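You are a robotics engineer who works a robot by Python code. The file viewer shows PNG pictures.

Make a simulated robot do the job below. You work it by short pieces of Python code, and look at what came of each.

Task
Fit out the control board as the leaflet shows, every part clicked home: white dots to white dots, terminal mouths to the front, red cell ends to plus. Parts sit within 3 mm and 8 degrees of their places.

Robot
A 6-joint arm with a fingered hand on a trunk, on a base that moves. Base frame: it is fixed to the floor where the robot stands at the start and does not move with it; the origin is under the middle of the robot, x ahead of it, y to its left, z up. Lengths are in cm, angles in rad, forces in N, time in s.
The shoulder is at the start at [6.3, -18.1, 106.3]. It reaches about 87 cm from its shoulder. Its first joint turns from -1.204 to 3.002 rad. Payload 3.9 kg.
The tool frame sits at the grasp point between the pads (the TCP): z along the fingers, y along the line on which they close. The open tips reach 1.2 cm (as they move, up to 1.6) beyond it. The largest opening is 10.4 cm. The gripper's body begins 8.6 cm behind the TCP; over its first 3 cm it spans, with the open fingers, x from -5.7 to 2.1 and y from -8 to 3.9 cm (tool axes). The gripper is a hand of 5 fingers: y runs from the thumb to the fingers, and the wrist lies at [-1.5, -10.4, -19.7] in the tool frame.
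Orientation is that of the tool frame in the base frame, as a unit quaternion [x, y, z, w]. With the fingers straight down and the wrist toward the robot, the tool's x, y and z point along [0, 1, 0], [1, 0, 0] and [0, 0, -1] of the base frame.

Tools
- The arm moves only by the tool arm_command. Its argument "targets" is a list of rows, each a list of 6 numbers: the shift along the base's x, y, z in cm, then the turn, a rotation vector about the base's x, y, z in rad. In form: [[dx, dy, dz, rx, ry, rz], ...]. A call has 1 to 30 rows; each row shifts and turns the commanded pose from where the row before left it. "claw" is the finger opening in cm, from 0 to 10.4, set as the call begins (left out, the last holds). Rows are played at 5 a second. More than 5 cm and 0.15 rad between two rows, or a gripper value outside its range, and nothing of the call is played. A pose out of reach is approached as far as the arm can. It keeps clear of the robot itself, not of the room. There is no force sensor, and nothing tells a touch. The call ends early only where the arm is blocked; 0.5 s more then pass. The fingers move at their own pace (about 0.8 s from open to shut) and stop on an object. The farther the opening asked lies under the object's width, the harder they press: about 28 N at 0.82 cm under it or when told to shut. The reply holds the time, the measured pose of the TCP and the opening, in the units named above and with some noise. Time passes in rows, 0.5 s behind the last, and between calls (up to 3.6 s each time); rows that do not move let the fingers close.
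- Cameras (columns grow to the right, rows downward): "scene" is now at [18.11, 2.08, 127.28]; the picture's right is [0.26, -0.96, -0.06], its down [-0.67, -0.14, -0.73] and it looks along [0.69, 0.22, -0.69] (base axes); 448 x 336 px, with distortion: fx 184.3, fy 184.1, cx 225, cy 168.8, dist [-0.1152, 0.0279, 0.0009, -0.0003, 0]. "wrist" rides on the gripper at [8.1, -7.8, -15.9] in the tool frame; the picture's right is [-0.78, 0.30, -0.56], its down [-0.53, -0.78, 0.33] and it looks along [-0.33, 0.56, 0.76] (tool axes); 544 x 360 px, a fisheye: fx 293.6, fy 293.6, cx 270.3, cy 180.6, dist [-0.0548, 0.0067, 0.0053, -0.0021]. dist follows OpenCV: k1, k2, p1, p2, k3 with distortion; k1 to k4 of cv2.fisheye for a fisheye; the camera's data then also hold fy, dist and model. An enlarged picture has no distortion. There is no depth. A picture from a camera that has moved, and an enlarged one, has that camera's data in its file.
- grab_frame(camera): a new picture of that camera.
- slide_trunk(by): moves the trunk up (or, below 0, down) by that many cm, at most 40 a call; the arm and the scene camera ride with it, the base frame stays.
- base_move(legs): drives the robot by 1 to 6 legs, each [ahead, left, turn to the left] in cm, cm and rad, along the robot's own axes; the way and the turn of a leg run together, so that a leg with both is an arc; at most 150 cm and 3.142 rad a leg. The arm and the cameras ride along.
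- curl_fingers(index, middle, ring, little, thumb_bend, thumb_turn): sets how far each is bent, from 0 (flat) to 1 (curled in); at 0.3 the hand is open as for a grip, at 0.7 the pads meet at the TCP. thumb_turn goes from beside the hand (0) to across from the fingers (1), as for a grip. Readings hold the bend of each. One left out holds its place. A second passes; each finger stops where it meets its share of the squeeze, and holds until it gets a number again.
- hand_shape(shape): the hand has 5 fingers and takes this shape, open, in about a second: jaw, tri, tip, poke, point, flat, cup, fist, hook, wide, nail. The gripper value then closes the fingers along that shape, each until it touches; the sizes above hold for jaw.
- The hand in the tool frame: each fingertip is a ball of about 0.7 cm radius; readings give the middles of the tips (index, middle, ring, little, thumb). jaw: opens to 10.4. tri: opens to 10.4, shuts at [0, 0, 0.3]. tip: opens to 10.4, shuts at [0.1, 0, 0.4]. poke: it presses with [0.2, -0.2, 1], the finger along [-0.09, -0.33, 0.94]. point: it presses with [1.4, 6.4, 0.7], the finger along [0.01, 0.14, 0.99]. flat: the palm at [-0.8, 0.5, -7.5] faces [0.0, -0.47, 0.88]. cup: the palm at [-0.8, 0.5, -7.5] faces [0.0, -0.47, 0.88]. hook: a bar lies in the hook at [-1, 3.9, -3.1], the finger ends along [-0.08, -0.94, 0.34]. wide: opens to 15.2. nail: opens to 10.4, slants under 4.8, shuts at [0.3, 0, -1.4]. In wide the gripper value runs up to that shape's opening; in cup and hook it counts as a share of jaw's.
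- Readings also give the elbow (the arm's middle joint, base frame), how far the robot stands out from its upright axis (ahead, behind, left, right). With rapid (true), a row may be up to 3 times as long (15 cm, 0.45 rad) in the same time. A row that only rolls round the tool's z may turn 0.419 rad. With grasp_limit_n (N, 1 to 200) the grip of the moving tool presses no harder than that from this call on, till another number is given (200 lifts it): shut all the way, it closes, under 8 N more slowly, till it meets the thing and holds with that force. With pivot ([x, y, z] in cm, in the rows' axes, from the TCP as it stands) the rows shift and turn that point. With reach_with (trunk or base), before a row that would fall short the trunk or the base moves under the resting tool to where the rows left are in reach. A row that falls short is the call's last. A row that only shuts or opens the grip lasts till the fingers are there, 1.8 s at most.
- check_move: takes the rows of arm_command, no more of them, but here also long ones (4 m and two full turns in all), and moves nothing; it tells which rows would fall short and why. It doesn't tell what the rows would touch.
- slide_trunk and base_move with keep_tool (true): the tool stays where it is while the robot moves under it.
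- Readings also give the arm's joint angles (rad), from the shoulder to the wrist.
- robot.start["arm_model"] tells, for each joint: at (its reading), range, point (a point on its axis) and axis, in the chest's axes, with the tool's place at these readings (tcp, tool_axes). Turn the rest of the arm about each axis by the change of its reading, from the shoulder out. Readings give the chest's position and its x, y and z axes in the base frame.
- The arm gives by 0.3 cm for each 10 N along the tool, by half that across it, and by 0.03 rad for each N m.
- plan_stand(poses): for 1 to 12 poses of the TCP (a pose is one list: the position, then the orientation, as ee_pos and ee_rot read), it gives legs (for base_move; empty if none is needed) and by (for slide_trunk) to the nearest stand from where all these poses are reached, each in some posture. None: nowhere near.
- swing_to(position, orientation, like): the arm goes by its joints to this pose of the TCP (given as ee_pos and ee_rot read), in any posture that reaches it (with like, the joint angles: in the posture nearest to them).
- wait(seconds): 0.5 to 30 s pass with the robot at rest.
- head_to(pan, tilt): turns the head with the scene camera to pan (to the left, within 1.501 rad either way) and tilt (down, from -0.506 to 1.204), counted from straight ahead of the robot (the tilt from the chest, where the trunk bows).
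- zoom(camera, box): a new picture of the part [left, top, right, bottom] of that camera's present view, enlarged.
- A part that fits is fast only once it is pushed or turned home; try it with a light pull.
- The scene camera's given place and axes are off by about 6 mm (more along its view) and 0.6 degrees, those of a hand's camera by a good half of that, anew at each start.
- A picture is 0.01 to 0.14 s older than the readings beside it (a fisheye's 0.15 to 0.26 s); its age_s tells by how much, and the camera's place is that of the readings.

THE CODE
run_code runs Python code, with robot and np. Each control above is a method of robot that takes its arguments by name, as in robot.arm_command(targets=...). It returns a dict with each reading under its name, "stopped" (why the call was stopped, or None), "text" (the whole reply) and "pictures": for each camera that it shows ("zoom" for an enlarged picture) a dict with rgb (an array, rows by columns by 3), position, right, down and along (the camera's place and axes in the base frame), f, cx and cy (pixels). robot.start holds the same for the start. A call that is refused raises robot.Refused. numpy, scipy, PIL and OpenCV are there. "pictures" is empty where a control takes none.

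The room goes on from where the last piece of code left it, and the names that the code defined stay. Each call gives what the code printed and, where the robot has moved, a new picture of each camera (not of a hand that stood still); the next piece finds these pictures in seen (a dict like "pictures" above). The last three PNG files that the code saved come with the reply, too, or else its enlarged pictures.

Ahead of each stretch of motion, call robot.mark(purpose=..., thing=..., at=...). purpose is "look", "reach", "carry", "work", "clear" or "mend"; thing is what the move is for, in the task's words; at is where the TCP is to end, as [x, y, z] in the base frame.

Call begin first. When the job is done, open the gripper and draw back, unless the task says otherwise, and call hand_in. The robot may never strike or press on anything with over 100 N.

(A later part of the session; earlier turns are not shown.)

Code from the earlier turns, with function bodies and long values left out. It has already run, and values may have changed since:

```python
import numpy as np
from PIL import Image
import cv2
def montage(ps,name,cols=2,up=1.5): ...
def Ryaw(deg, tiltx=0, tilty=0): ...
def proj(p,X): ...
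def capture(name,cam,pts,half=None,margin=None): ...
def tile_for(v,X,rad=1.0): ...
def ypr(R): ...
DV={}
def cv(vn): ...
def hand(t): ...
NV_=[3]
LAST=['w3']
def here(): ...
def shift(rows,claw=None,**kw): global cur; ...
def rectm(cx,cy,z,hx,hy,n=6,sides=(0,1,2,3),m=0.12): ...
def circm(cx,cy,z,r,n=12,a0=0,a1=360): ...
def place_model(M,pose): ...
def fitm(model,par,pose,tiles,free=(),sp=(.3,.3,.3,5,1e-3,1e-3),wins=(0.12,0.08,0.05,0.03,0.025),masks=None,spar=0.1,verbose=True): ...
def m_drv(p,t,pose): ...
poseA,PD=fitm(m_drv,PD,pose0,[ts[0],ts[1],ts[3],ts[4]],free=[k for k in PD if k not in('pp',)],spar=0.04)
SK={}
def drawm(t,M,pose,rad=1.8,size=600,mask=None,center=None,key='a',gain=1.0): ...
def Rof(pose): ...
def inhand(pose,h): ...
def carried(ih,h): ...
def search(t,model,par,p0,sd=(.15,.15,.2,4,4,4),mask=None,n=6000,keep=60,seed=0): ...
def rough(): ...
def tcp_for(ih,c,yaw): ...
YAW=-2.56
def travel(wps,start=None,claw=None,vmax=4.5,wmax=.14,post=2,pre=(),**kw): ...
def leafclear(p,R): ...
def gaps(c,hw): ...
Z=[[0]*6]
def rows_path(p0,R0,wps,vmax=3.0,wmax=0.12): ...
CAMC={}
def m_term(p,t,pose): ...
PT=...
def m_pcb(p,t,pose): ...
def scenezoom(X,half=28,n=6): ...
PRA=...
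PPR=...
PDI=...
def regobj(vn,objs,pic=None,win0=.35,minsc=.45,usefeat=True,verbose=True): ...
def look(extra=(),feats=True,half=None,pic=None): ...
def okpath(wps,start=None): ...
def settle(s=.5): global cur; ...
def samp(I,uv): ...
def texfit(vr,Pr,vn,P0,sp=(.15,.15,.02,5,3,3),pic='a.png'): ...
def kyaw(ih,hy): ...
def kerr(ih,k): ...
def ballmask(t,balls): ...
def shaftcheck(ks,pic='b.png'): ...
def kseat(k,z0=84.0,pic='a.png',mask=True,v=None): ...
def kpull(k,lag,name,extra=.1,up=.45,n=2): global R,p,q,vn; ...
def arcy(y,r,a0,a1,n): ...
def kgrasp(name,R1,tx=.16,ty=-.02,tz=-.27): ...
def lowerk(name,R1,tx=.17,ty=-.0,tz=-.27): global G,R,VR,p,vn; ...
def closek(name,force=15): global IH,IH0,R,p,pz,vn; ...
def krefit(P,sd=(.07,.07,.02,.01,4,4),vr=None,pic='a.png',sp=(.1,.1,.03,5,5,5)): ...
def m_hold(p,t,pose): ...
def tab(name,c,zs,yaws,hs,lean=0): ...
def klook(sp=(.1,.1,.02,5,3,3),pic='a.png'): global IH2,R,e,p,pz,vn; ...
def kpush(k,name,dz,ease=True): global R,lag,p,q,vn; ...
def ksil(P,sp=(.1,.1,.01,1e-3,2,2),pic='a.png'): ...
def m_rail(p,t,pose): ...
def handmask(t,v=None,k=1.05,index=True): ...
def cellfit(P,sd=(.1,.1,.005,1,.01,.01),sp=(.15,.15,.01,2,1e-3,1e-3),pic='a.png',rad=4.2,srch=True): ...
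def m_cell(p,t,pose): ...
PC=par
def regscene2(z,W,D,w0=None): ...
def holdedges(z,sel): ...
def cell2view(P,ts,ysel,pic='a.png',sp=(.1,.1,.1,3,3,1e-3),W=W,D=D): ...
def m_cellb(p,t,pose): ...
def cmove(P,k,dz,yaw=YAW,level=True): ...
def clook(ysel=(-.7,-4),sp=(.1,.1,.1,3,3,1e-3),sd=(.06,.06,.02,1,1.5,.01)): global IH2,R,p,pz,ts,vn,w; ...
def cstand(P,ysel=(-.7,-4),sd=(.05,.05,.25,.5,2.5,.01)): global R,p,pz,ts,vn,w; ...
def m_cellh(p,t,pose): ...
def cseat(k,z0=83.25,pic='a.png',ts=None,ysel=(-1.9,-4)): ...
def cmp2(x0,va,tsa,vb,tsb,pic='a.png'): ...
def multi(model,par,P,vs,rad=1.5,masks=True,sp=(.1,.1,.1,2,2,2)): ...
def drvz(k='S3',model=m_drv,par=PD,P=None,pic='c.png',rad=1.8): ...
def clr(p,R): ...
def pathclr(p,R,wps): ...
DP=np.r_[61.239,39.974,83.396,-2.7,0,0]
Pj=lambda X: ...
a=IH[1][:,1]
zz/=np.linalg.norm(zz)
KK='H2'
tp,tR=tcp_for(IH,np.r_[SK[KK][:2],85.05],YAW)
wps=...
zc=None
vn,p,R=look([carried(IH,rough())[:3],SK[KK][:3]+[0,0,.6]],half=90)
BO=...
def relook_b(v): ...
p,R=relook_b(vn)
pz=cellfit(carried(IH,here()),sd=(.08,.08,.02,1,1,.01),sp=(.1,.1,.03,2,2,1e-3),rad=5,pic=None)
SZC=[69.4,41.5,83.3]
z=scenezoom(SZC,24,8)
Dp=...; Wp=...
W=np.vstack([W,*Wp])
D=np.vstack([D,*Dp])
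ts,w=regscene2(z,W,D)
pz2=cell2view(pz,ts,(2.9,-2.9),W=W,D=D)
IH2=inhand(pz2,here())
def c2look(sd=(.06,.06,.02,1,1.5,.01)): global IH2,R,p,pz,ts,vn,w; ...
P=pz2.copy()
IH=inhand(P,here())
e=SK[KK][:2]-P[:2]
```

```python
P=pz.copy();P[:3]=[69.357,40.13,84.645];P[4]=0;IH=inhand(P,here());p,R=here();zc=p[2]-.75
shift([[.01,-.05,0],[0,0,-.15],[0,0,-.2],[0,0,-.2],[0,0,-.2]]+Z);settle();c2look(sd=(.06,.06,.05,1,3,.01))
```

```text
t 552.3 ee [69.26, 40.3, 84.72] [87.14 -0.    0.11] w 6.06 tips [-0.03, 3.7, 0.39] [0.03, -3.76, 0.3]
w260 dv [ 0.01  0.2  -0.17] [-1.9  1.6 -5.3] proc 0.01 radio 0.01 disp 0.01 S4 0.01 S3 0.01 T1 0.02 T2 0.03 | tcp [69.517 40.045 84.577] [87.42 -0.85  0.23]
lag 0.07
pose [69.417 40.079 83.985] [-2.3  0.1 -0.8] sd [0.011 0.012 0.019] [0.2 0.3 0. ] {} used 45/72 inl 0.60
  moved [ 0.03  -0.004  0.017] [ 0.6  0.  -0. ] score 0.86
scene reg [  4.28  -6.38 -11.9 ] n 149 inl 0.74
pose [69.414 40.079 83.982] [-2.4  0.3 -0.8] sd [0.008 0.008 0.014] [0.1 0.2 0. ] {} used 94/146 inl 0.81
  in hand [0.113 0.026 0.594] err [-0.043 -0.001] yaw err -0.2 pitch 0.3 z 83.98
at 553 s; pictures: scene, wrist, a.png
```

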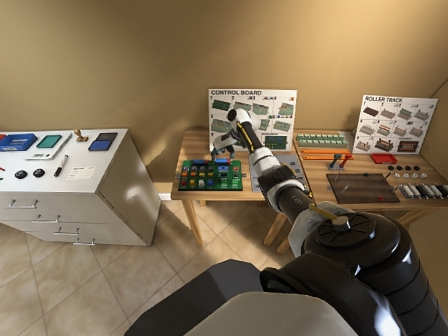

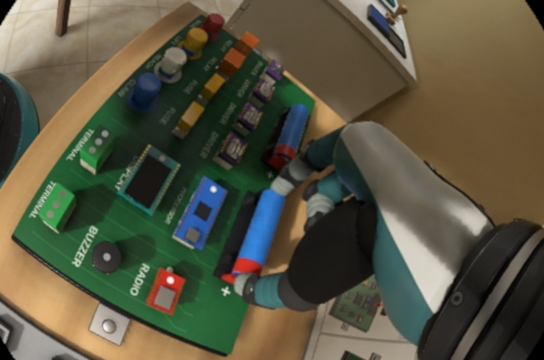

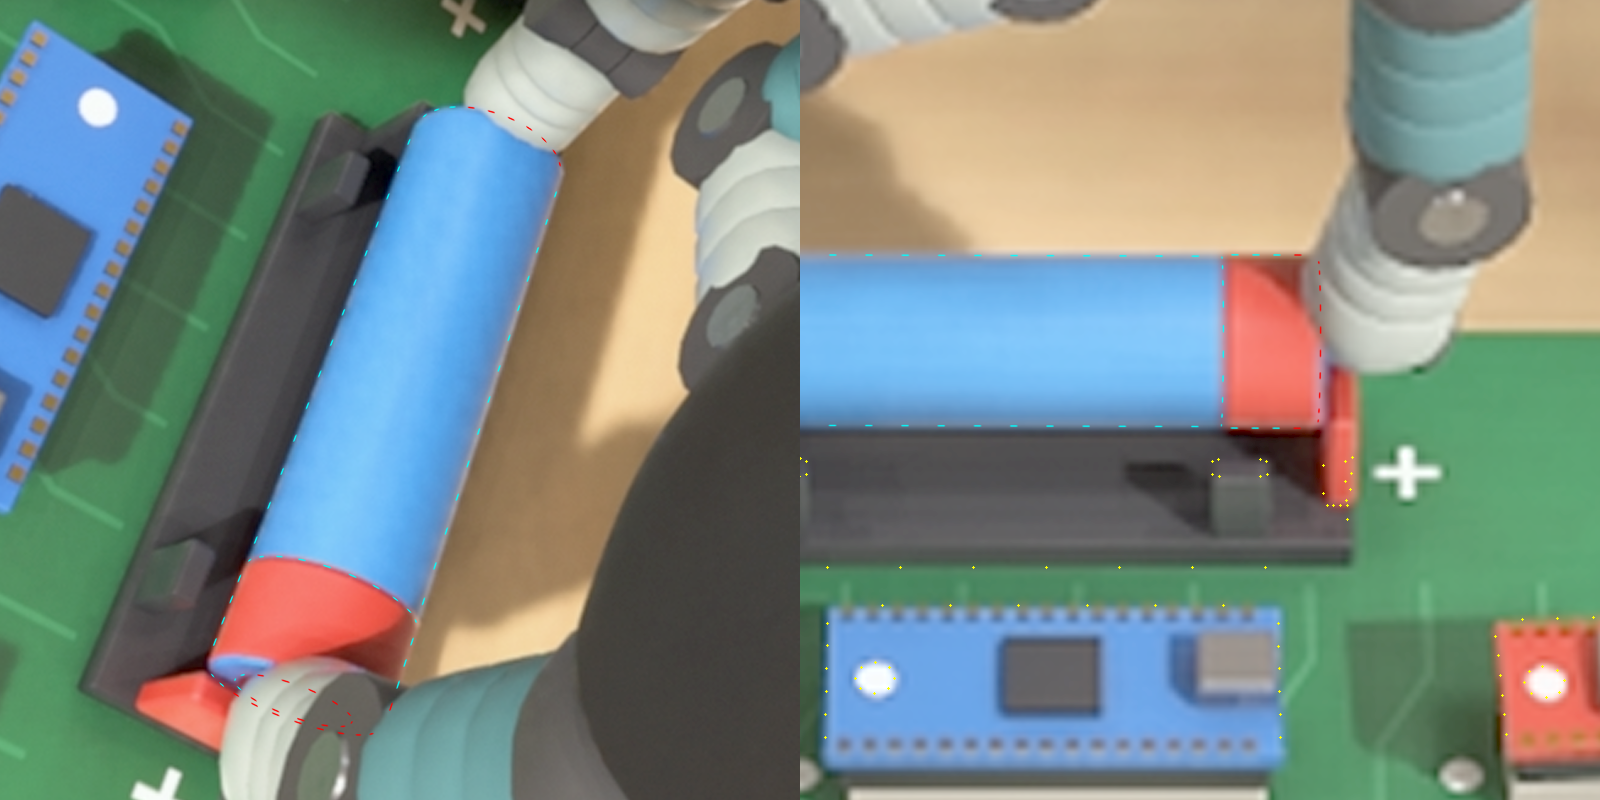

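```python
p,R=here()
shift([[-.03,0,-.2],[0,0,0]])
robot.mark(purpose='clear',thing='second cell',at=(p+[0,0,.9]).tolist())
shift([[0,0,0],[0,0,0],[0,0,.5],[0,0,.6]]+Z,claw=6.9);settle()
def c2stand(z0=83.3,ysel=(3.6,-3.6),pic='a.png'):
    global vn,p,R,pz,ts,w
    NV_[0]+=1;vn='w%d'%NV_[0];P=np.r_[SK[KK][:2],z0,YAW,0,0]
    capture(vn,'wrist',[P[:3]],half=90,margin=2.0);capture(vn,'wrist',[o[2][:3] for o in BO.values()],half=60,margin=2.5);p,R=relook_b(vn)
    if zc:print('lag %.2f'%(p[2]-zc))
    t=tile_for(cv(vn),P[:3],3.8);mk=handmask(t);CAMC.clear();z=scenezoom(SZC,24,8);ts,w=regscene2(z,W,D)
    P1,sc=search(t,m_cellh,PC,P,(.01,.02,.25,.05,2.5,.01),mk,n=2500)
    a,b=[proj(ts,P[:3]+Rof(P)@[0,y,0])[0][0] for y in ysel];lo,hi=min(a,b),max(a,b);sm=lambda uv:(uv[:,0]<lo)|(uv[:,0]>hi)
    pz,_=fitm(m_cellh,PC,P1,[t,ts],sp=(.02,.04,.2,.3,2,1e-3),wins=(.09,.06,.04),masks=[mk,sm])
    print('  axis z %.3f pitch %.1f'%(pz[2],pz[4]),'in tool',(R.T@(pz[:3]-p)).round(2))
    montage([drawm(t,m_cellh(PC,t,pz),pz,4.6,800,mask=mk,gain=1.4,center=pz[:3]),drawm(ts,m_cellh(PC,ts,pz),pz,5.2,800,mask=sm,gain=1.8,center=pz[:3]+[0,1,0])],pic,2,1)
zc=None;c2stand()
```

```text
t 553.2 ee [69.21, 40.22, 84.6] [87.14 -0.    0.11] w 5.99 tips [-0.03, 3.7, 0.39] [0.03, -3.76, 0.3]
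t 555.0 ee [69.34, 40.3, 85.47] [87.14 -0.    0.11] w 7.05 tips [0.0, 4.15, 0.34] [0.01, -4.27, 0.33]
w261 dv [-0.02  0.08 -0.12] [-1.9  0.2 -4.9] proc 0.01 radio 0.01 disp 0.01 S4 0.01 S3 0.00 T1 0.01 T2 0.02 | tcp [69.526 40.061 85.405] [87.41 -0.73  0.22]
scene reg [  4.02  -6.36 -11.69] n 147 inl 0.78
pose [69.384 40.068 83.902] [-2.5 -0.1 -0. ] sd [0.008 0.009 0.014] [0.2 0.3 0. ] {} used 95/96 inl 0.83
  axis z 83.902 pitch -0.1 in tool [ 0.16 -0.01  1.5 ]
at 560 s; pictures: scene, wrist, a.png
```

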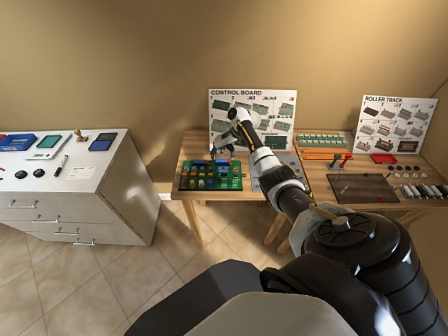

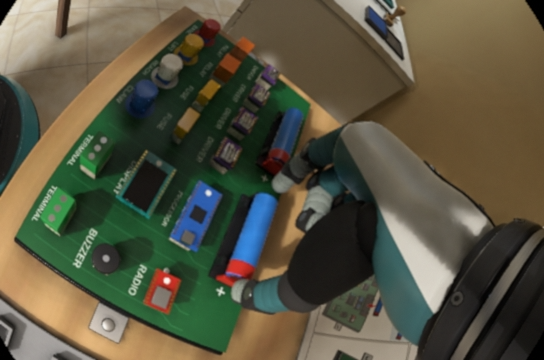

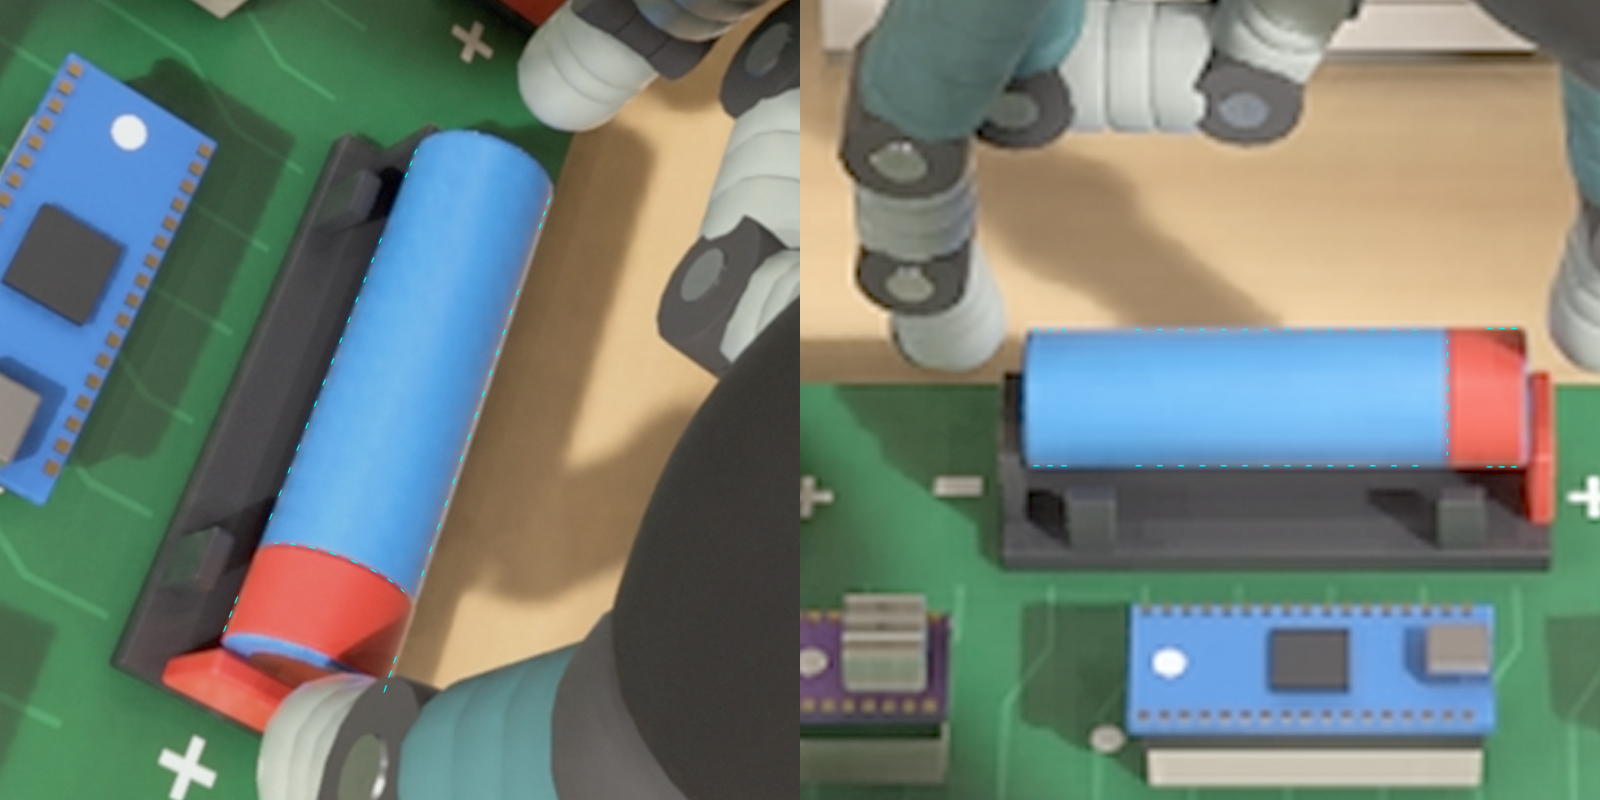

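```python
p,R=here();R1=Ryaw(YAW,2,0);G=np.r_[SK['H2'][:2],85.55]-R1@[.06,-.02,0]+[-.05,0,0]
robot.mark(purpose='reach',thing='second cell',at=G.tolist())
shift([[0,0,.55]])
travel([(G+[0,0,.3],R1),(G,R1)],start=(p+[0,0,.55],R),claw=.3,post=1,wmax=.149,grasp_limit_n=200);settle()
vn,p,R=look([pz[:3]],half=85);print('axis in tool',(R.T@(pz[:3]-p)).round(2))
t=tile_for(cv(vn),pz[:3],3.8);CAMC.clear();Image.fromarray(drawm(t,m_cellh(PC,t,pz),pz,4.2,900,gain=1.4,center=pz[:3])).save('a.png')
```

```text
t 561.0 ee [69.35, 40.44, 85.91] [87.14  0.11  0.12] w 7.05 tips [0.0, 4.15, 0.34] [0.01, -4.27, 0.33]
t 564.7 ee [69.32, 40.51, 85.67] [-2.6   2.01  0.61] w 0.12 tips [0.1, 0.92, 0.48] [0.03, -1.03, 0.37]
  q [ 0.44  0.23  0.    1.42 -0.1  -1.33  0.57]
w262 n 15 rms 0.006 max 0.013 dv [ 0.01  0.04 -0.09] [ 0.2 -1.1 -1.4]
  map tcp [69.318 40.13  85.431] [-2.25  1.79  0.24]
axis in tool [-0.06  0.12  1.53]
at 566 s; pictures: scene, wrist, a.png
```

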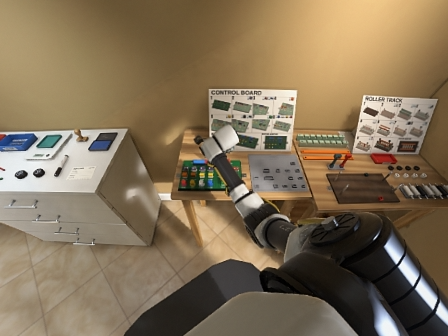

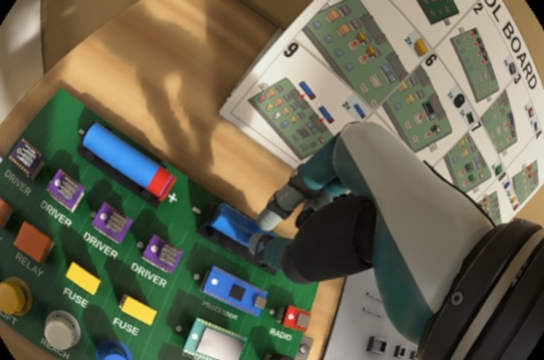

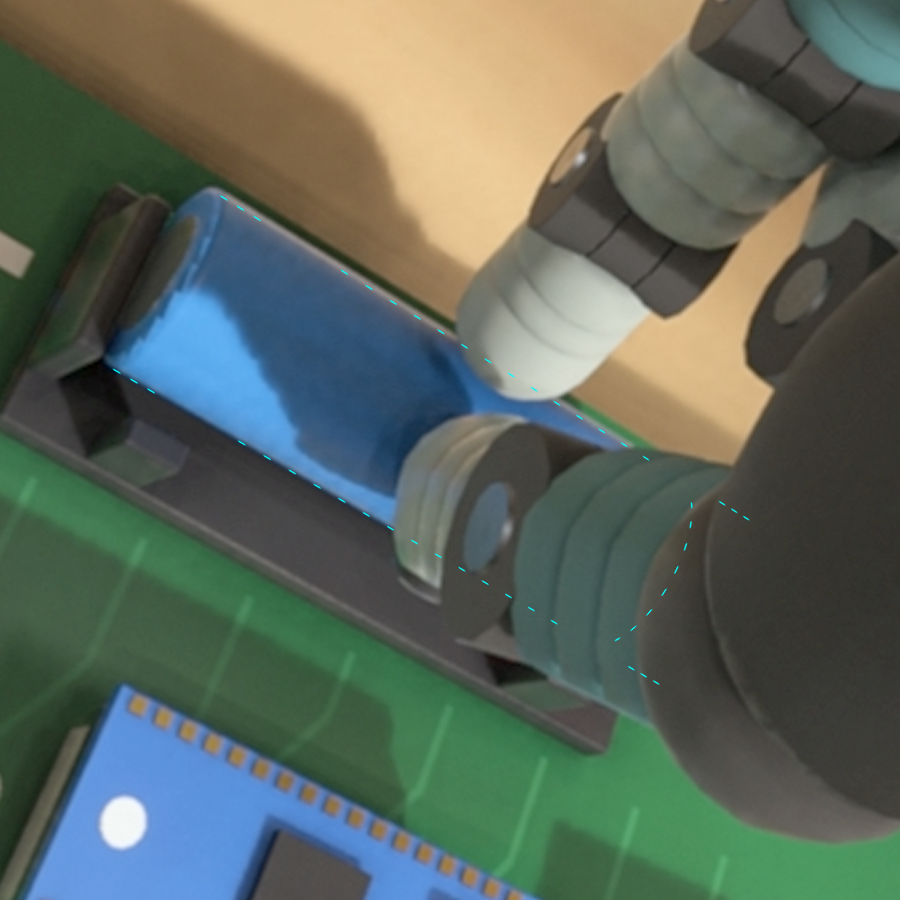

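```python
capture(vn,'wrist',[np.r_[SK['H1'][:2],83.2]],half=80,margin=4);VC1=vn
p,R=here();robot.mark(purpose='work',thing='second cell',at=[69.4,40.0,84.25])
shift([[0,-.15,-.1]]+[[0,0,-.235]]*8+Z);zc=p[2]-1.98;settle()
vn,p,R=look([pz[:3]-[0,0,.6]],half=85);lag=p[2]-zc;print('lag %.2f'%lag)
z=scenezoom(SZC,24,8)
x=cseat('H2',83.3)
Image.fromarray(cv2.resize(np.clip(z['rgb'],0,255).astype(np.uint8),(1200,900),interpolation=cv2.INTER_CUBIC)).save('b.png')
```

```text
t 572.5 ee [69.45, 40.21, 84.29] [-2.36  1.36  0.76] w 0.49 tips [0.06, 0.75, 0.45] [0.03, -1.03, 0.37]
w263 n 14 rms 0.005 max 0.011 dv [0.15 0.13 0.  ] [ 0.2 -1.3 -1.5]
  map tcp [69.414 39.929 84.16 ] [-2.21  1.41  0.33]
lag 0.71
pose [69.371 40.072 83.269] [-2.6 -1.9  0. ] sd [0.003 0.03  0.013] [0.  0.3 0. ] {} used 13/48 inl 0.85
  H2 axis z 83.269 pitch -1.9 ends L 83.16 R 83.38
at 573 s; pictures: scene, wrist, a.png, b.png
```

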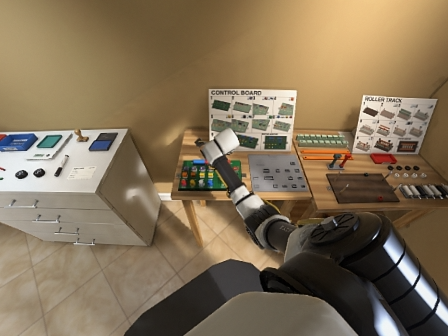

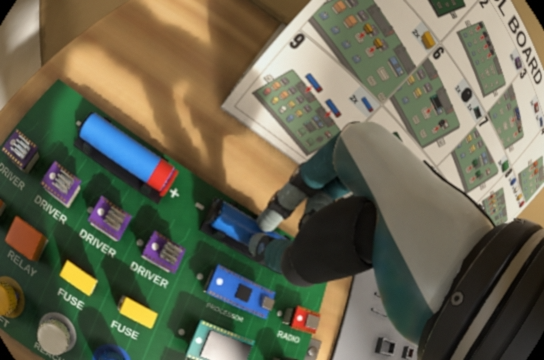

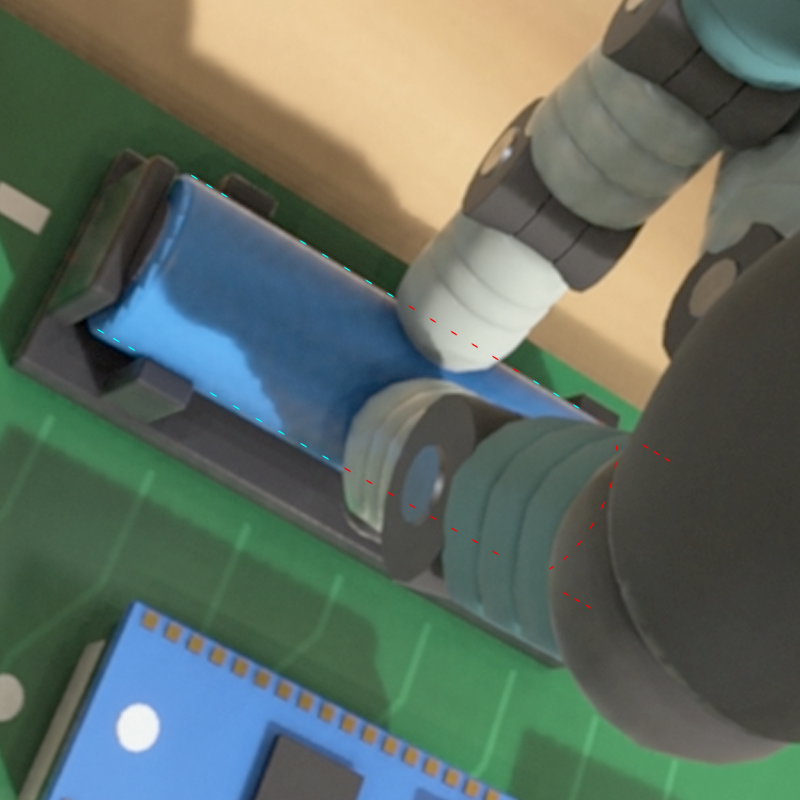

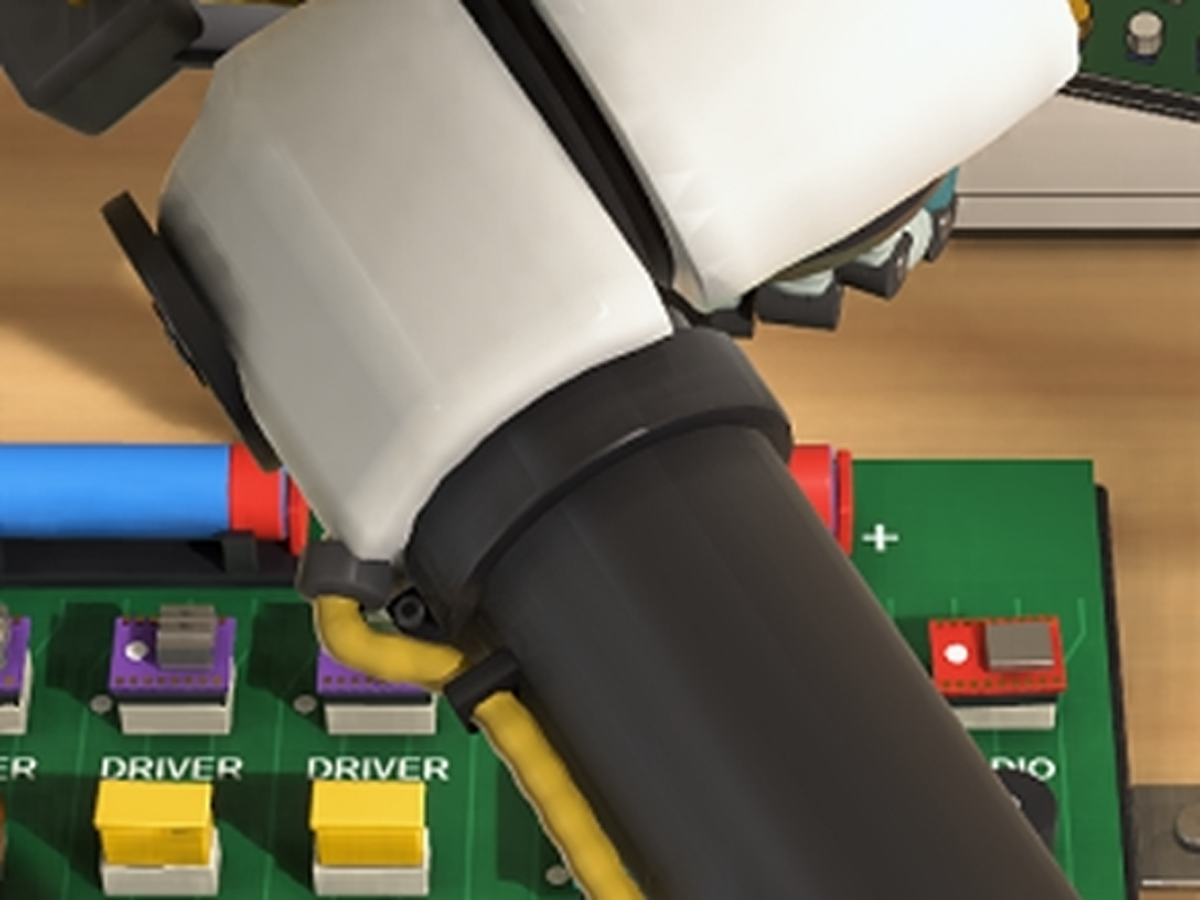

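```python
robot.mark(purpose='work',thing='second cell',at=[69.37,39.95,83.7])
shift([[0,0,-.15],[0,0,0],[0,0,.6]])
shift([[0,0,0],[.03,0,-.3],[0,0,-.3],[0,0,0]],claw=2.3,grasp_limit_n=12);settle()
vn,p,R=look([x[:3]],half=85);vn0=vn;p0=p.copy();x0=cseat('H2',83.25,pic='b.png');print('axis in tool',(R.T@(x0[:3]-p)).round(2));gaps(x0[:3],.885)
```

```text
t 574.0 ee [69.34, 40.19, 84.27] [-2.53  1.85  0.77] w 0.49 tips [0.06, 0.75, 0.45] [0.06, -0.89, 0.19]
t 575.6 ee [69.25, 40.24, 83.57] [-2.53  1.93  0.69] w 2.57 tips [-0.01, 1.89, 0.39] [0.0, -1.92, 0.35]
w264 n 13 rms 0.005 max 0.010 dv [ 0.04 -0.04  0.02] [-1.5 -1.3 -0.3]
  map tcp [69.26  39.898 83.43 ] [-2.23  1.91  0.2 ]
pose [69.37  40.068 83.191] [-2.6 -4.   0. ] sd [0.003 0.03  0.012] [0.  0.3 0. ] {} used 33/48 inl 0.70
  H2 axis z 83.191 pitch -4.0 ends L 82.96 R 83.42
axis in tool [0.17 0.11 0.24]
  part in tool [0.17 0.11 0.24] gap index 0.19 thumb 0.40
at 576 s; pictures: scene, wrist, b.png
```

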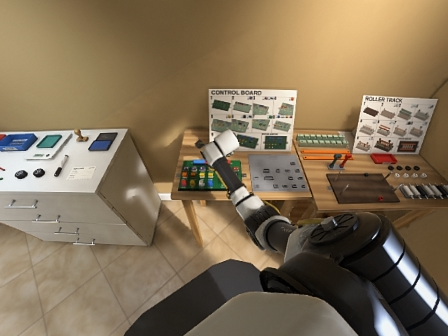

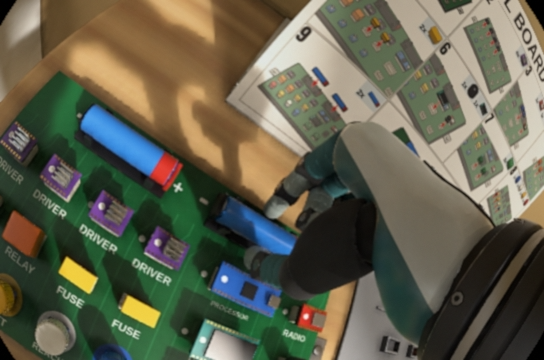

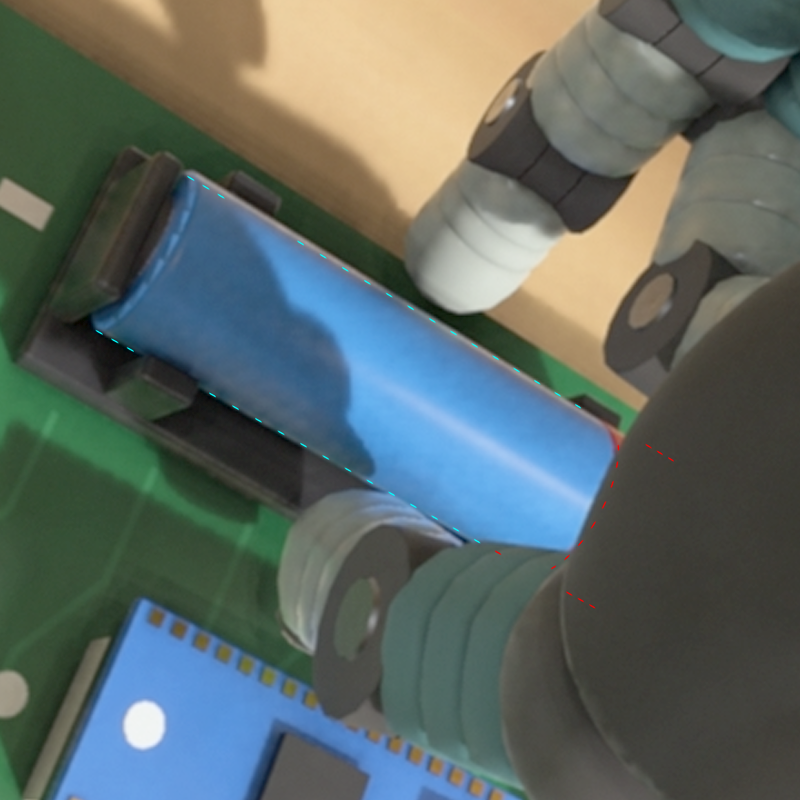

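```python
shift([[.06,0,-.17],[0,0,0],[0,0,0],[0,0,0]],claw=0,grasp_limit_n=3)
shift([[0,0,.2],[0,0,.2]]+Z*2)
vn,p,R=look([x[:3]],half=85);print('hand rose %.2f'%(p[2]-p0[2]+.17))
P=np.r_[SK['H2'][:2],83.2,YAW,0,0];CAMC.clear()
montage([drawm(t,m_cellh(PC,t,P),P,4.0,800,gain=1.5,center=P[:3]) for t in (tile_for(cv(v),P[:3],3.8) for v in (vn0,vn))],'a.png',2,1)
```

```text
t 577.4 ee [69.3, 40.32, 83.43] [-2.53  1.93  0.69] w 1.42 tips [0.08, 1.39, 0.34] [-0.04, -1.63, 0.26]
t 578.3 ee [69.24, 40.27, 83.66] [-2.53  2.01  0.77] w 1.35 tips [0.08, 1.44, 0.54] [0.02, -1.48, 0.16]
w265 n 12 rms 0.005 max 0.011 dv [ 0.09  0.06 -0.06] [-2.4 -1.8 -0.5]
  map tcp [69.317 39.924 83.477] [-2.22  1.95  0.24]
hand rose 0.22
at 578 s; pictures: scene, wrist, a.png
```

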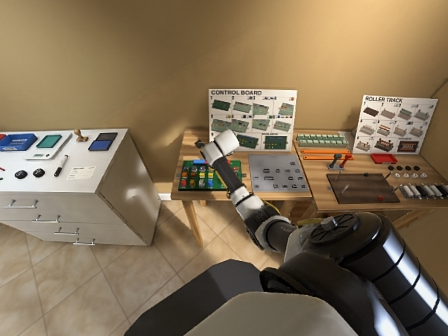

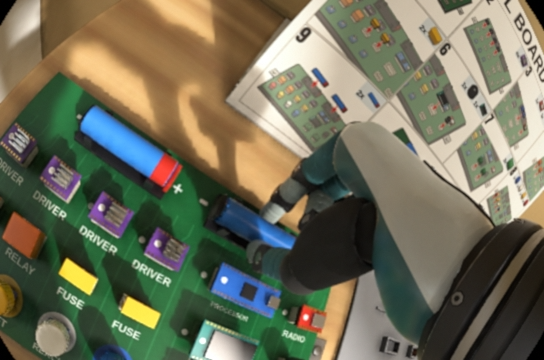

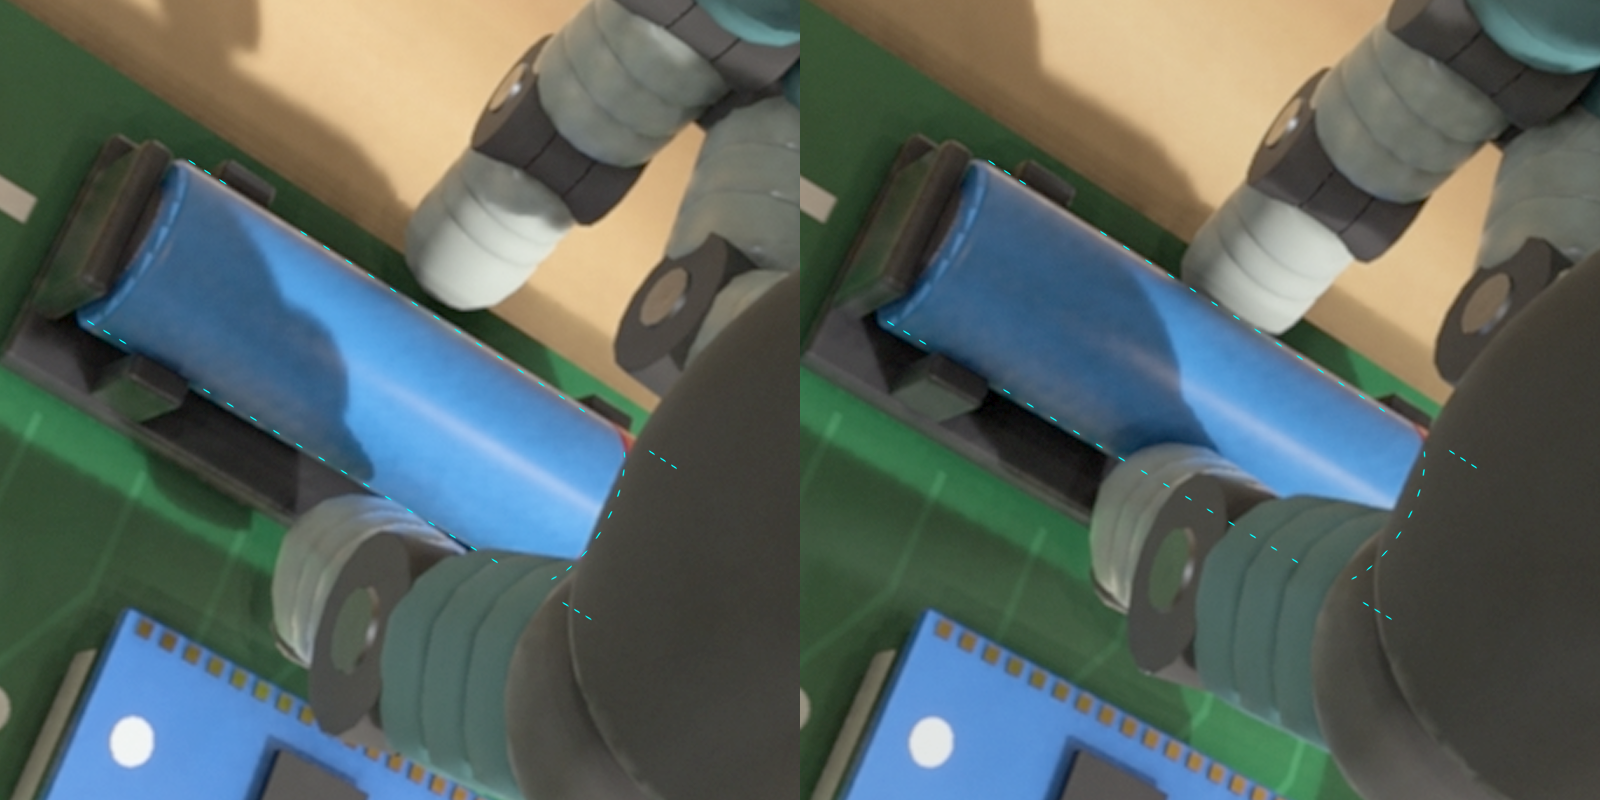

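```python
p,R=here();R1=Ryaw(0);E=np.array([64,24,99.])
wps=[(p+[0,0,.6],R),(p+[0,0,2.6],R),(p+[-1,-3,6],R1),(E,R1)]
print(okpath(wps))
robot.mark(purpose='clear',thing='control board',at=E.tolist())
travel(wps,claw=2.5,pre=Z,grasp_limit_n=12,post=1);settle()
z=scenezoom([64,46,83],44,8)
Image.fromarray(cv2.resize(np.clip(z['rgb'],0,255).astype(np.uint8),(1600,1200),interpolation=cv2.INTER_CUBIC)).save('a.png')
```

```text
row 5 (row 5: the arm can't take that pose from this posture; short by 1
Traceback (most recent call last):
  File "code407", line 5, in <module>
    travel(wps,claw=2.5,pre=Z,grasp_limit_n=12,post=1);settle()
    ~~~~~~^^^^^^^^^^^^^^^^^^^^^^^^^^^^^^^^^^^^^^^^^^^^
  File "code67", line 5, in travel
    if 'every row' not in ck or len(rows)>30: raise RuntimeError('%d rows: %s'%(len(rows),ck))
                                              ^^^^^^^^^^^^^^^^^^^^^^^^^^^^^^^^^^^^^^^^^^^^^^^^
RuntimeError: 10 rows: would fall short: row 9 (row 9: the arm can't take that pose from this posture; short by 1.1 cm and 0.0 rad; the last pose is in reach with the trunk moved by 5.0 cm; with reach_with the robot looks for a place from which the rows are in reach)
fingertips at the last pose, as now bent (base frame): [[65.4, 24.4, 98.8], [63.6, 23.5, 104.6], [63.4, 21.8, 105.3], [63.3, 20.7, 105.9], [62.5, 24.3, 99.1]]
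at 578 s; pictures: scene, wrist
```

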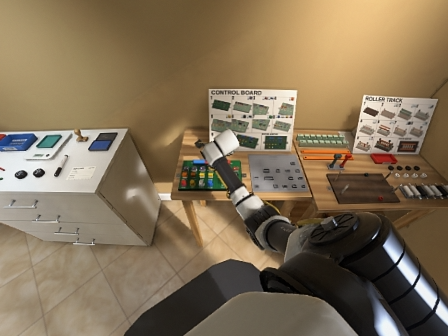

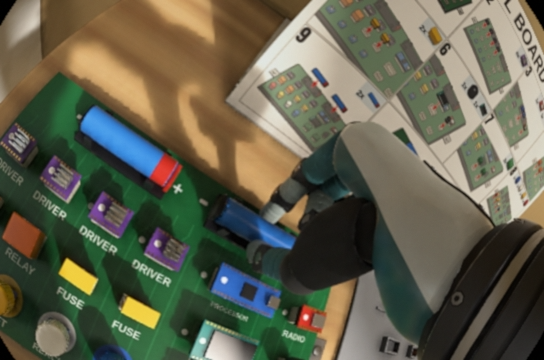

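```python
p,R=here();good=None
for E,y,tx in (([66,22,96],0,0),([66,22,96],0,10),([68,22,95],0,0),([66,22,94],0,0),([67,22,92],0,0)):
    R1=Ryaw(y,tx,0);E=np.array(E,float);wps=[(p+[0,0,.6],R),(p+[0,0,2.6],R),(p+[-.5,-3,5.5],R),(E,R1)];r=okpath(wps);print(E,y,tx,r,leafclear(E,R1).min().round(1))
    if r=='ok' and good is None:good=(E,wps)
E,wps=good
robot.mark(purpose='clear',thing='control board',at=E.tolist())
travel(wps,claw=2.5,pre=Z,grasp_limit_n=12,post=1);settle()
z=scenezoom([64,46,83],44,8)
Image.fromarray(cv2.resize(np.clip(z['rgb'],0,255).astype(np.uint8),(1600,1200),interpolation=cv2.INTER_CUBIC)).save('a.png')
```

```text
[66. 22. 96.] 0 0 ok 14.9
[66. 22. 96.] 0 10 ok 14.0
[68. 22. 95.] 0 0 ok 12.7
[66. 22. 94.] 0 0 ok 13.9
[67. 22. 92.] 0 0 ok 12.1
t 581.7 ee [65.97, 22.42, 96.22] [-0.4  -0.08  0.4 ] w 2.79 tips [-0.04, 2.0, 0.4] [0.0, -2.09, 0.34]
  q [-0.28  1.4   0.    1.96  0.68 -1.03  1.2 ]
at 582 s; pictures: scene, wrist, a.png
```

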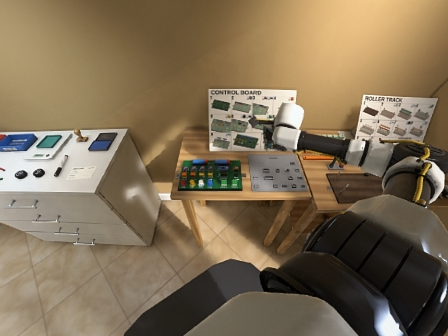

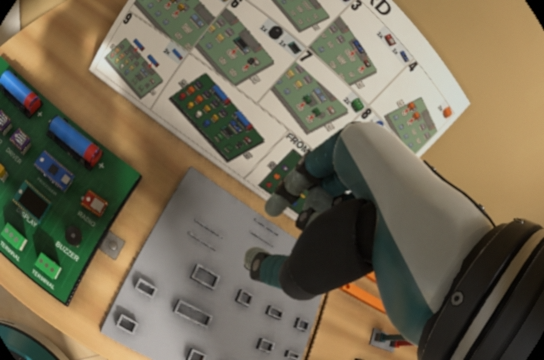

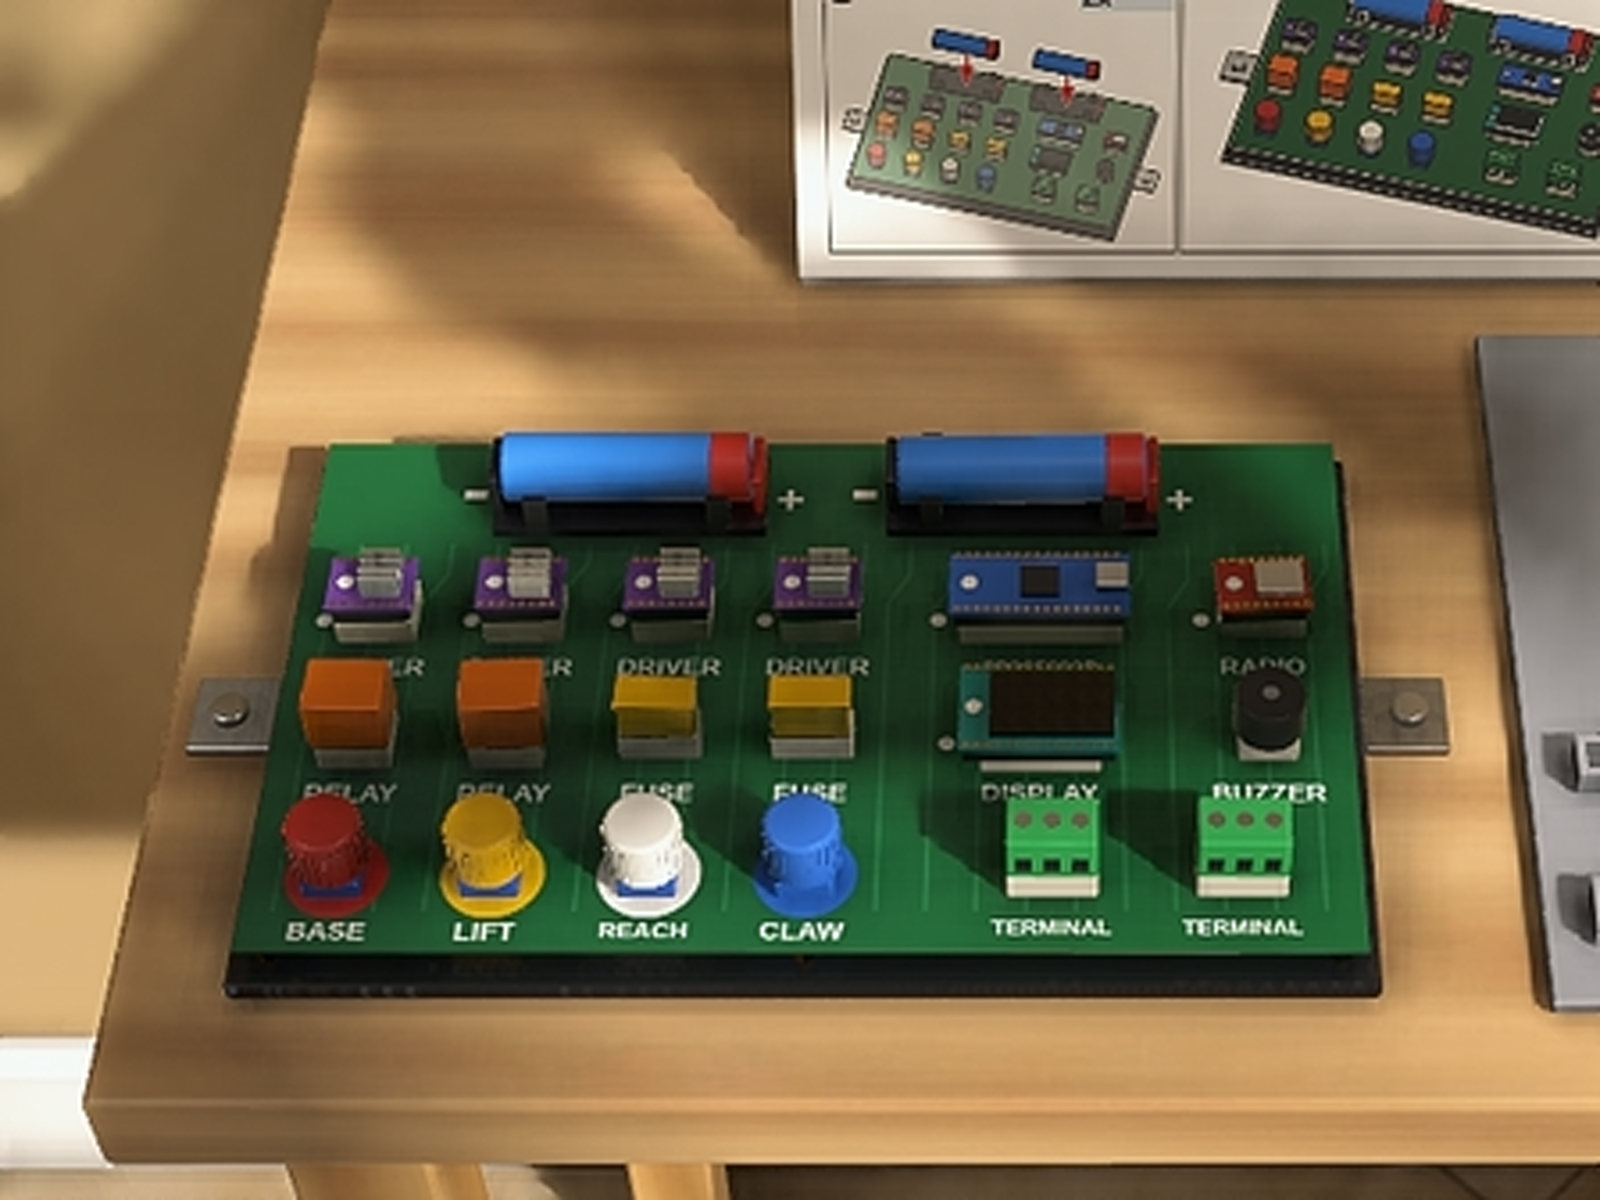

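```python
z=scenezoom([69.4,45.3,83.0],24,10);CAMC.clear()
W,D=holdedges(z,lambda W:(W[:,0]<69.3)&(W[:,2]<83.3))
Wp,Dp=zip(*[place_model(rectm(0,0,0,BO[k][1]['hx'],BO[k][1]['hy'],6,(0,1,3))+circm(0,BO[k][1]['dy'],.03,.2,8),BO[k][2]) for k in('proc','S3','S4')])
W=np.vstack([W,*Wp]);D=np.vstack([D,*Dp]);ts,w=regscene2(z,W,D);ims=[]
for k in('H1','H2'):
    P=np.r_[SK[k][:2],83.2,YAW,0,0];x,_=fitm(m_cellh,PC,P,[ts],sp=(.003,.1,.3,.03,3,1e-3),wins=(.12,.08,.06));print(k,'axis z %.2f (floor+r = %.2f) pitch %.1f dy %.2f'%(x[2],SK[k][2]+.885,x[4],x[1]-P[1]))
    ims.append(drawm(ts,m_cellh(PC,ts,x),x,4.4,800,gain=1.6,center=x[:3]))
montage(ims,'a.png',2,1)
z=scenezoom([64,13,81],42,6);Image.fromarray(cv2.resize(np.clip(z['rgb'],0,255).astype(np.uint8),(1200,900),interpolation=cv2.INTER_CUBIC)).save('b.png')
zz=robot.zoom(camera='wrist',box=[155,55,280,180])['pictures']['zoom'];Image.fromarray(np.asarray(zz['rgb']).astype(np.uint8)).resize((1000,1000),Image.LANCZOS).save('c.png')
```

```text
scene reg [  4.59  -6.01 -12.67] n 155 inl 0.74
pose [69.83  50.448 83.255] [-2.6  0.1 -0. ] sd [0.003 0.011 0.008] [0.  0.2 0. ] {} used 48/48 inl 0.98
H1 axis z 83.26 (floor+r = 83.19) pitch 0.1 dy 0.00
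pose [69.371 40.049 83.154] [-2.6 -1.   0. ] sd [0.003 0.011 0.008] [0.  0.2 0. ] {} used 48/48 inl 0.98
H2 axis z 83.15 (floor+r = 83.19) pitch -1.0 dy -0.03
at 582 s; pictures: a.png, b.png, c.png
```

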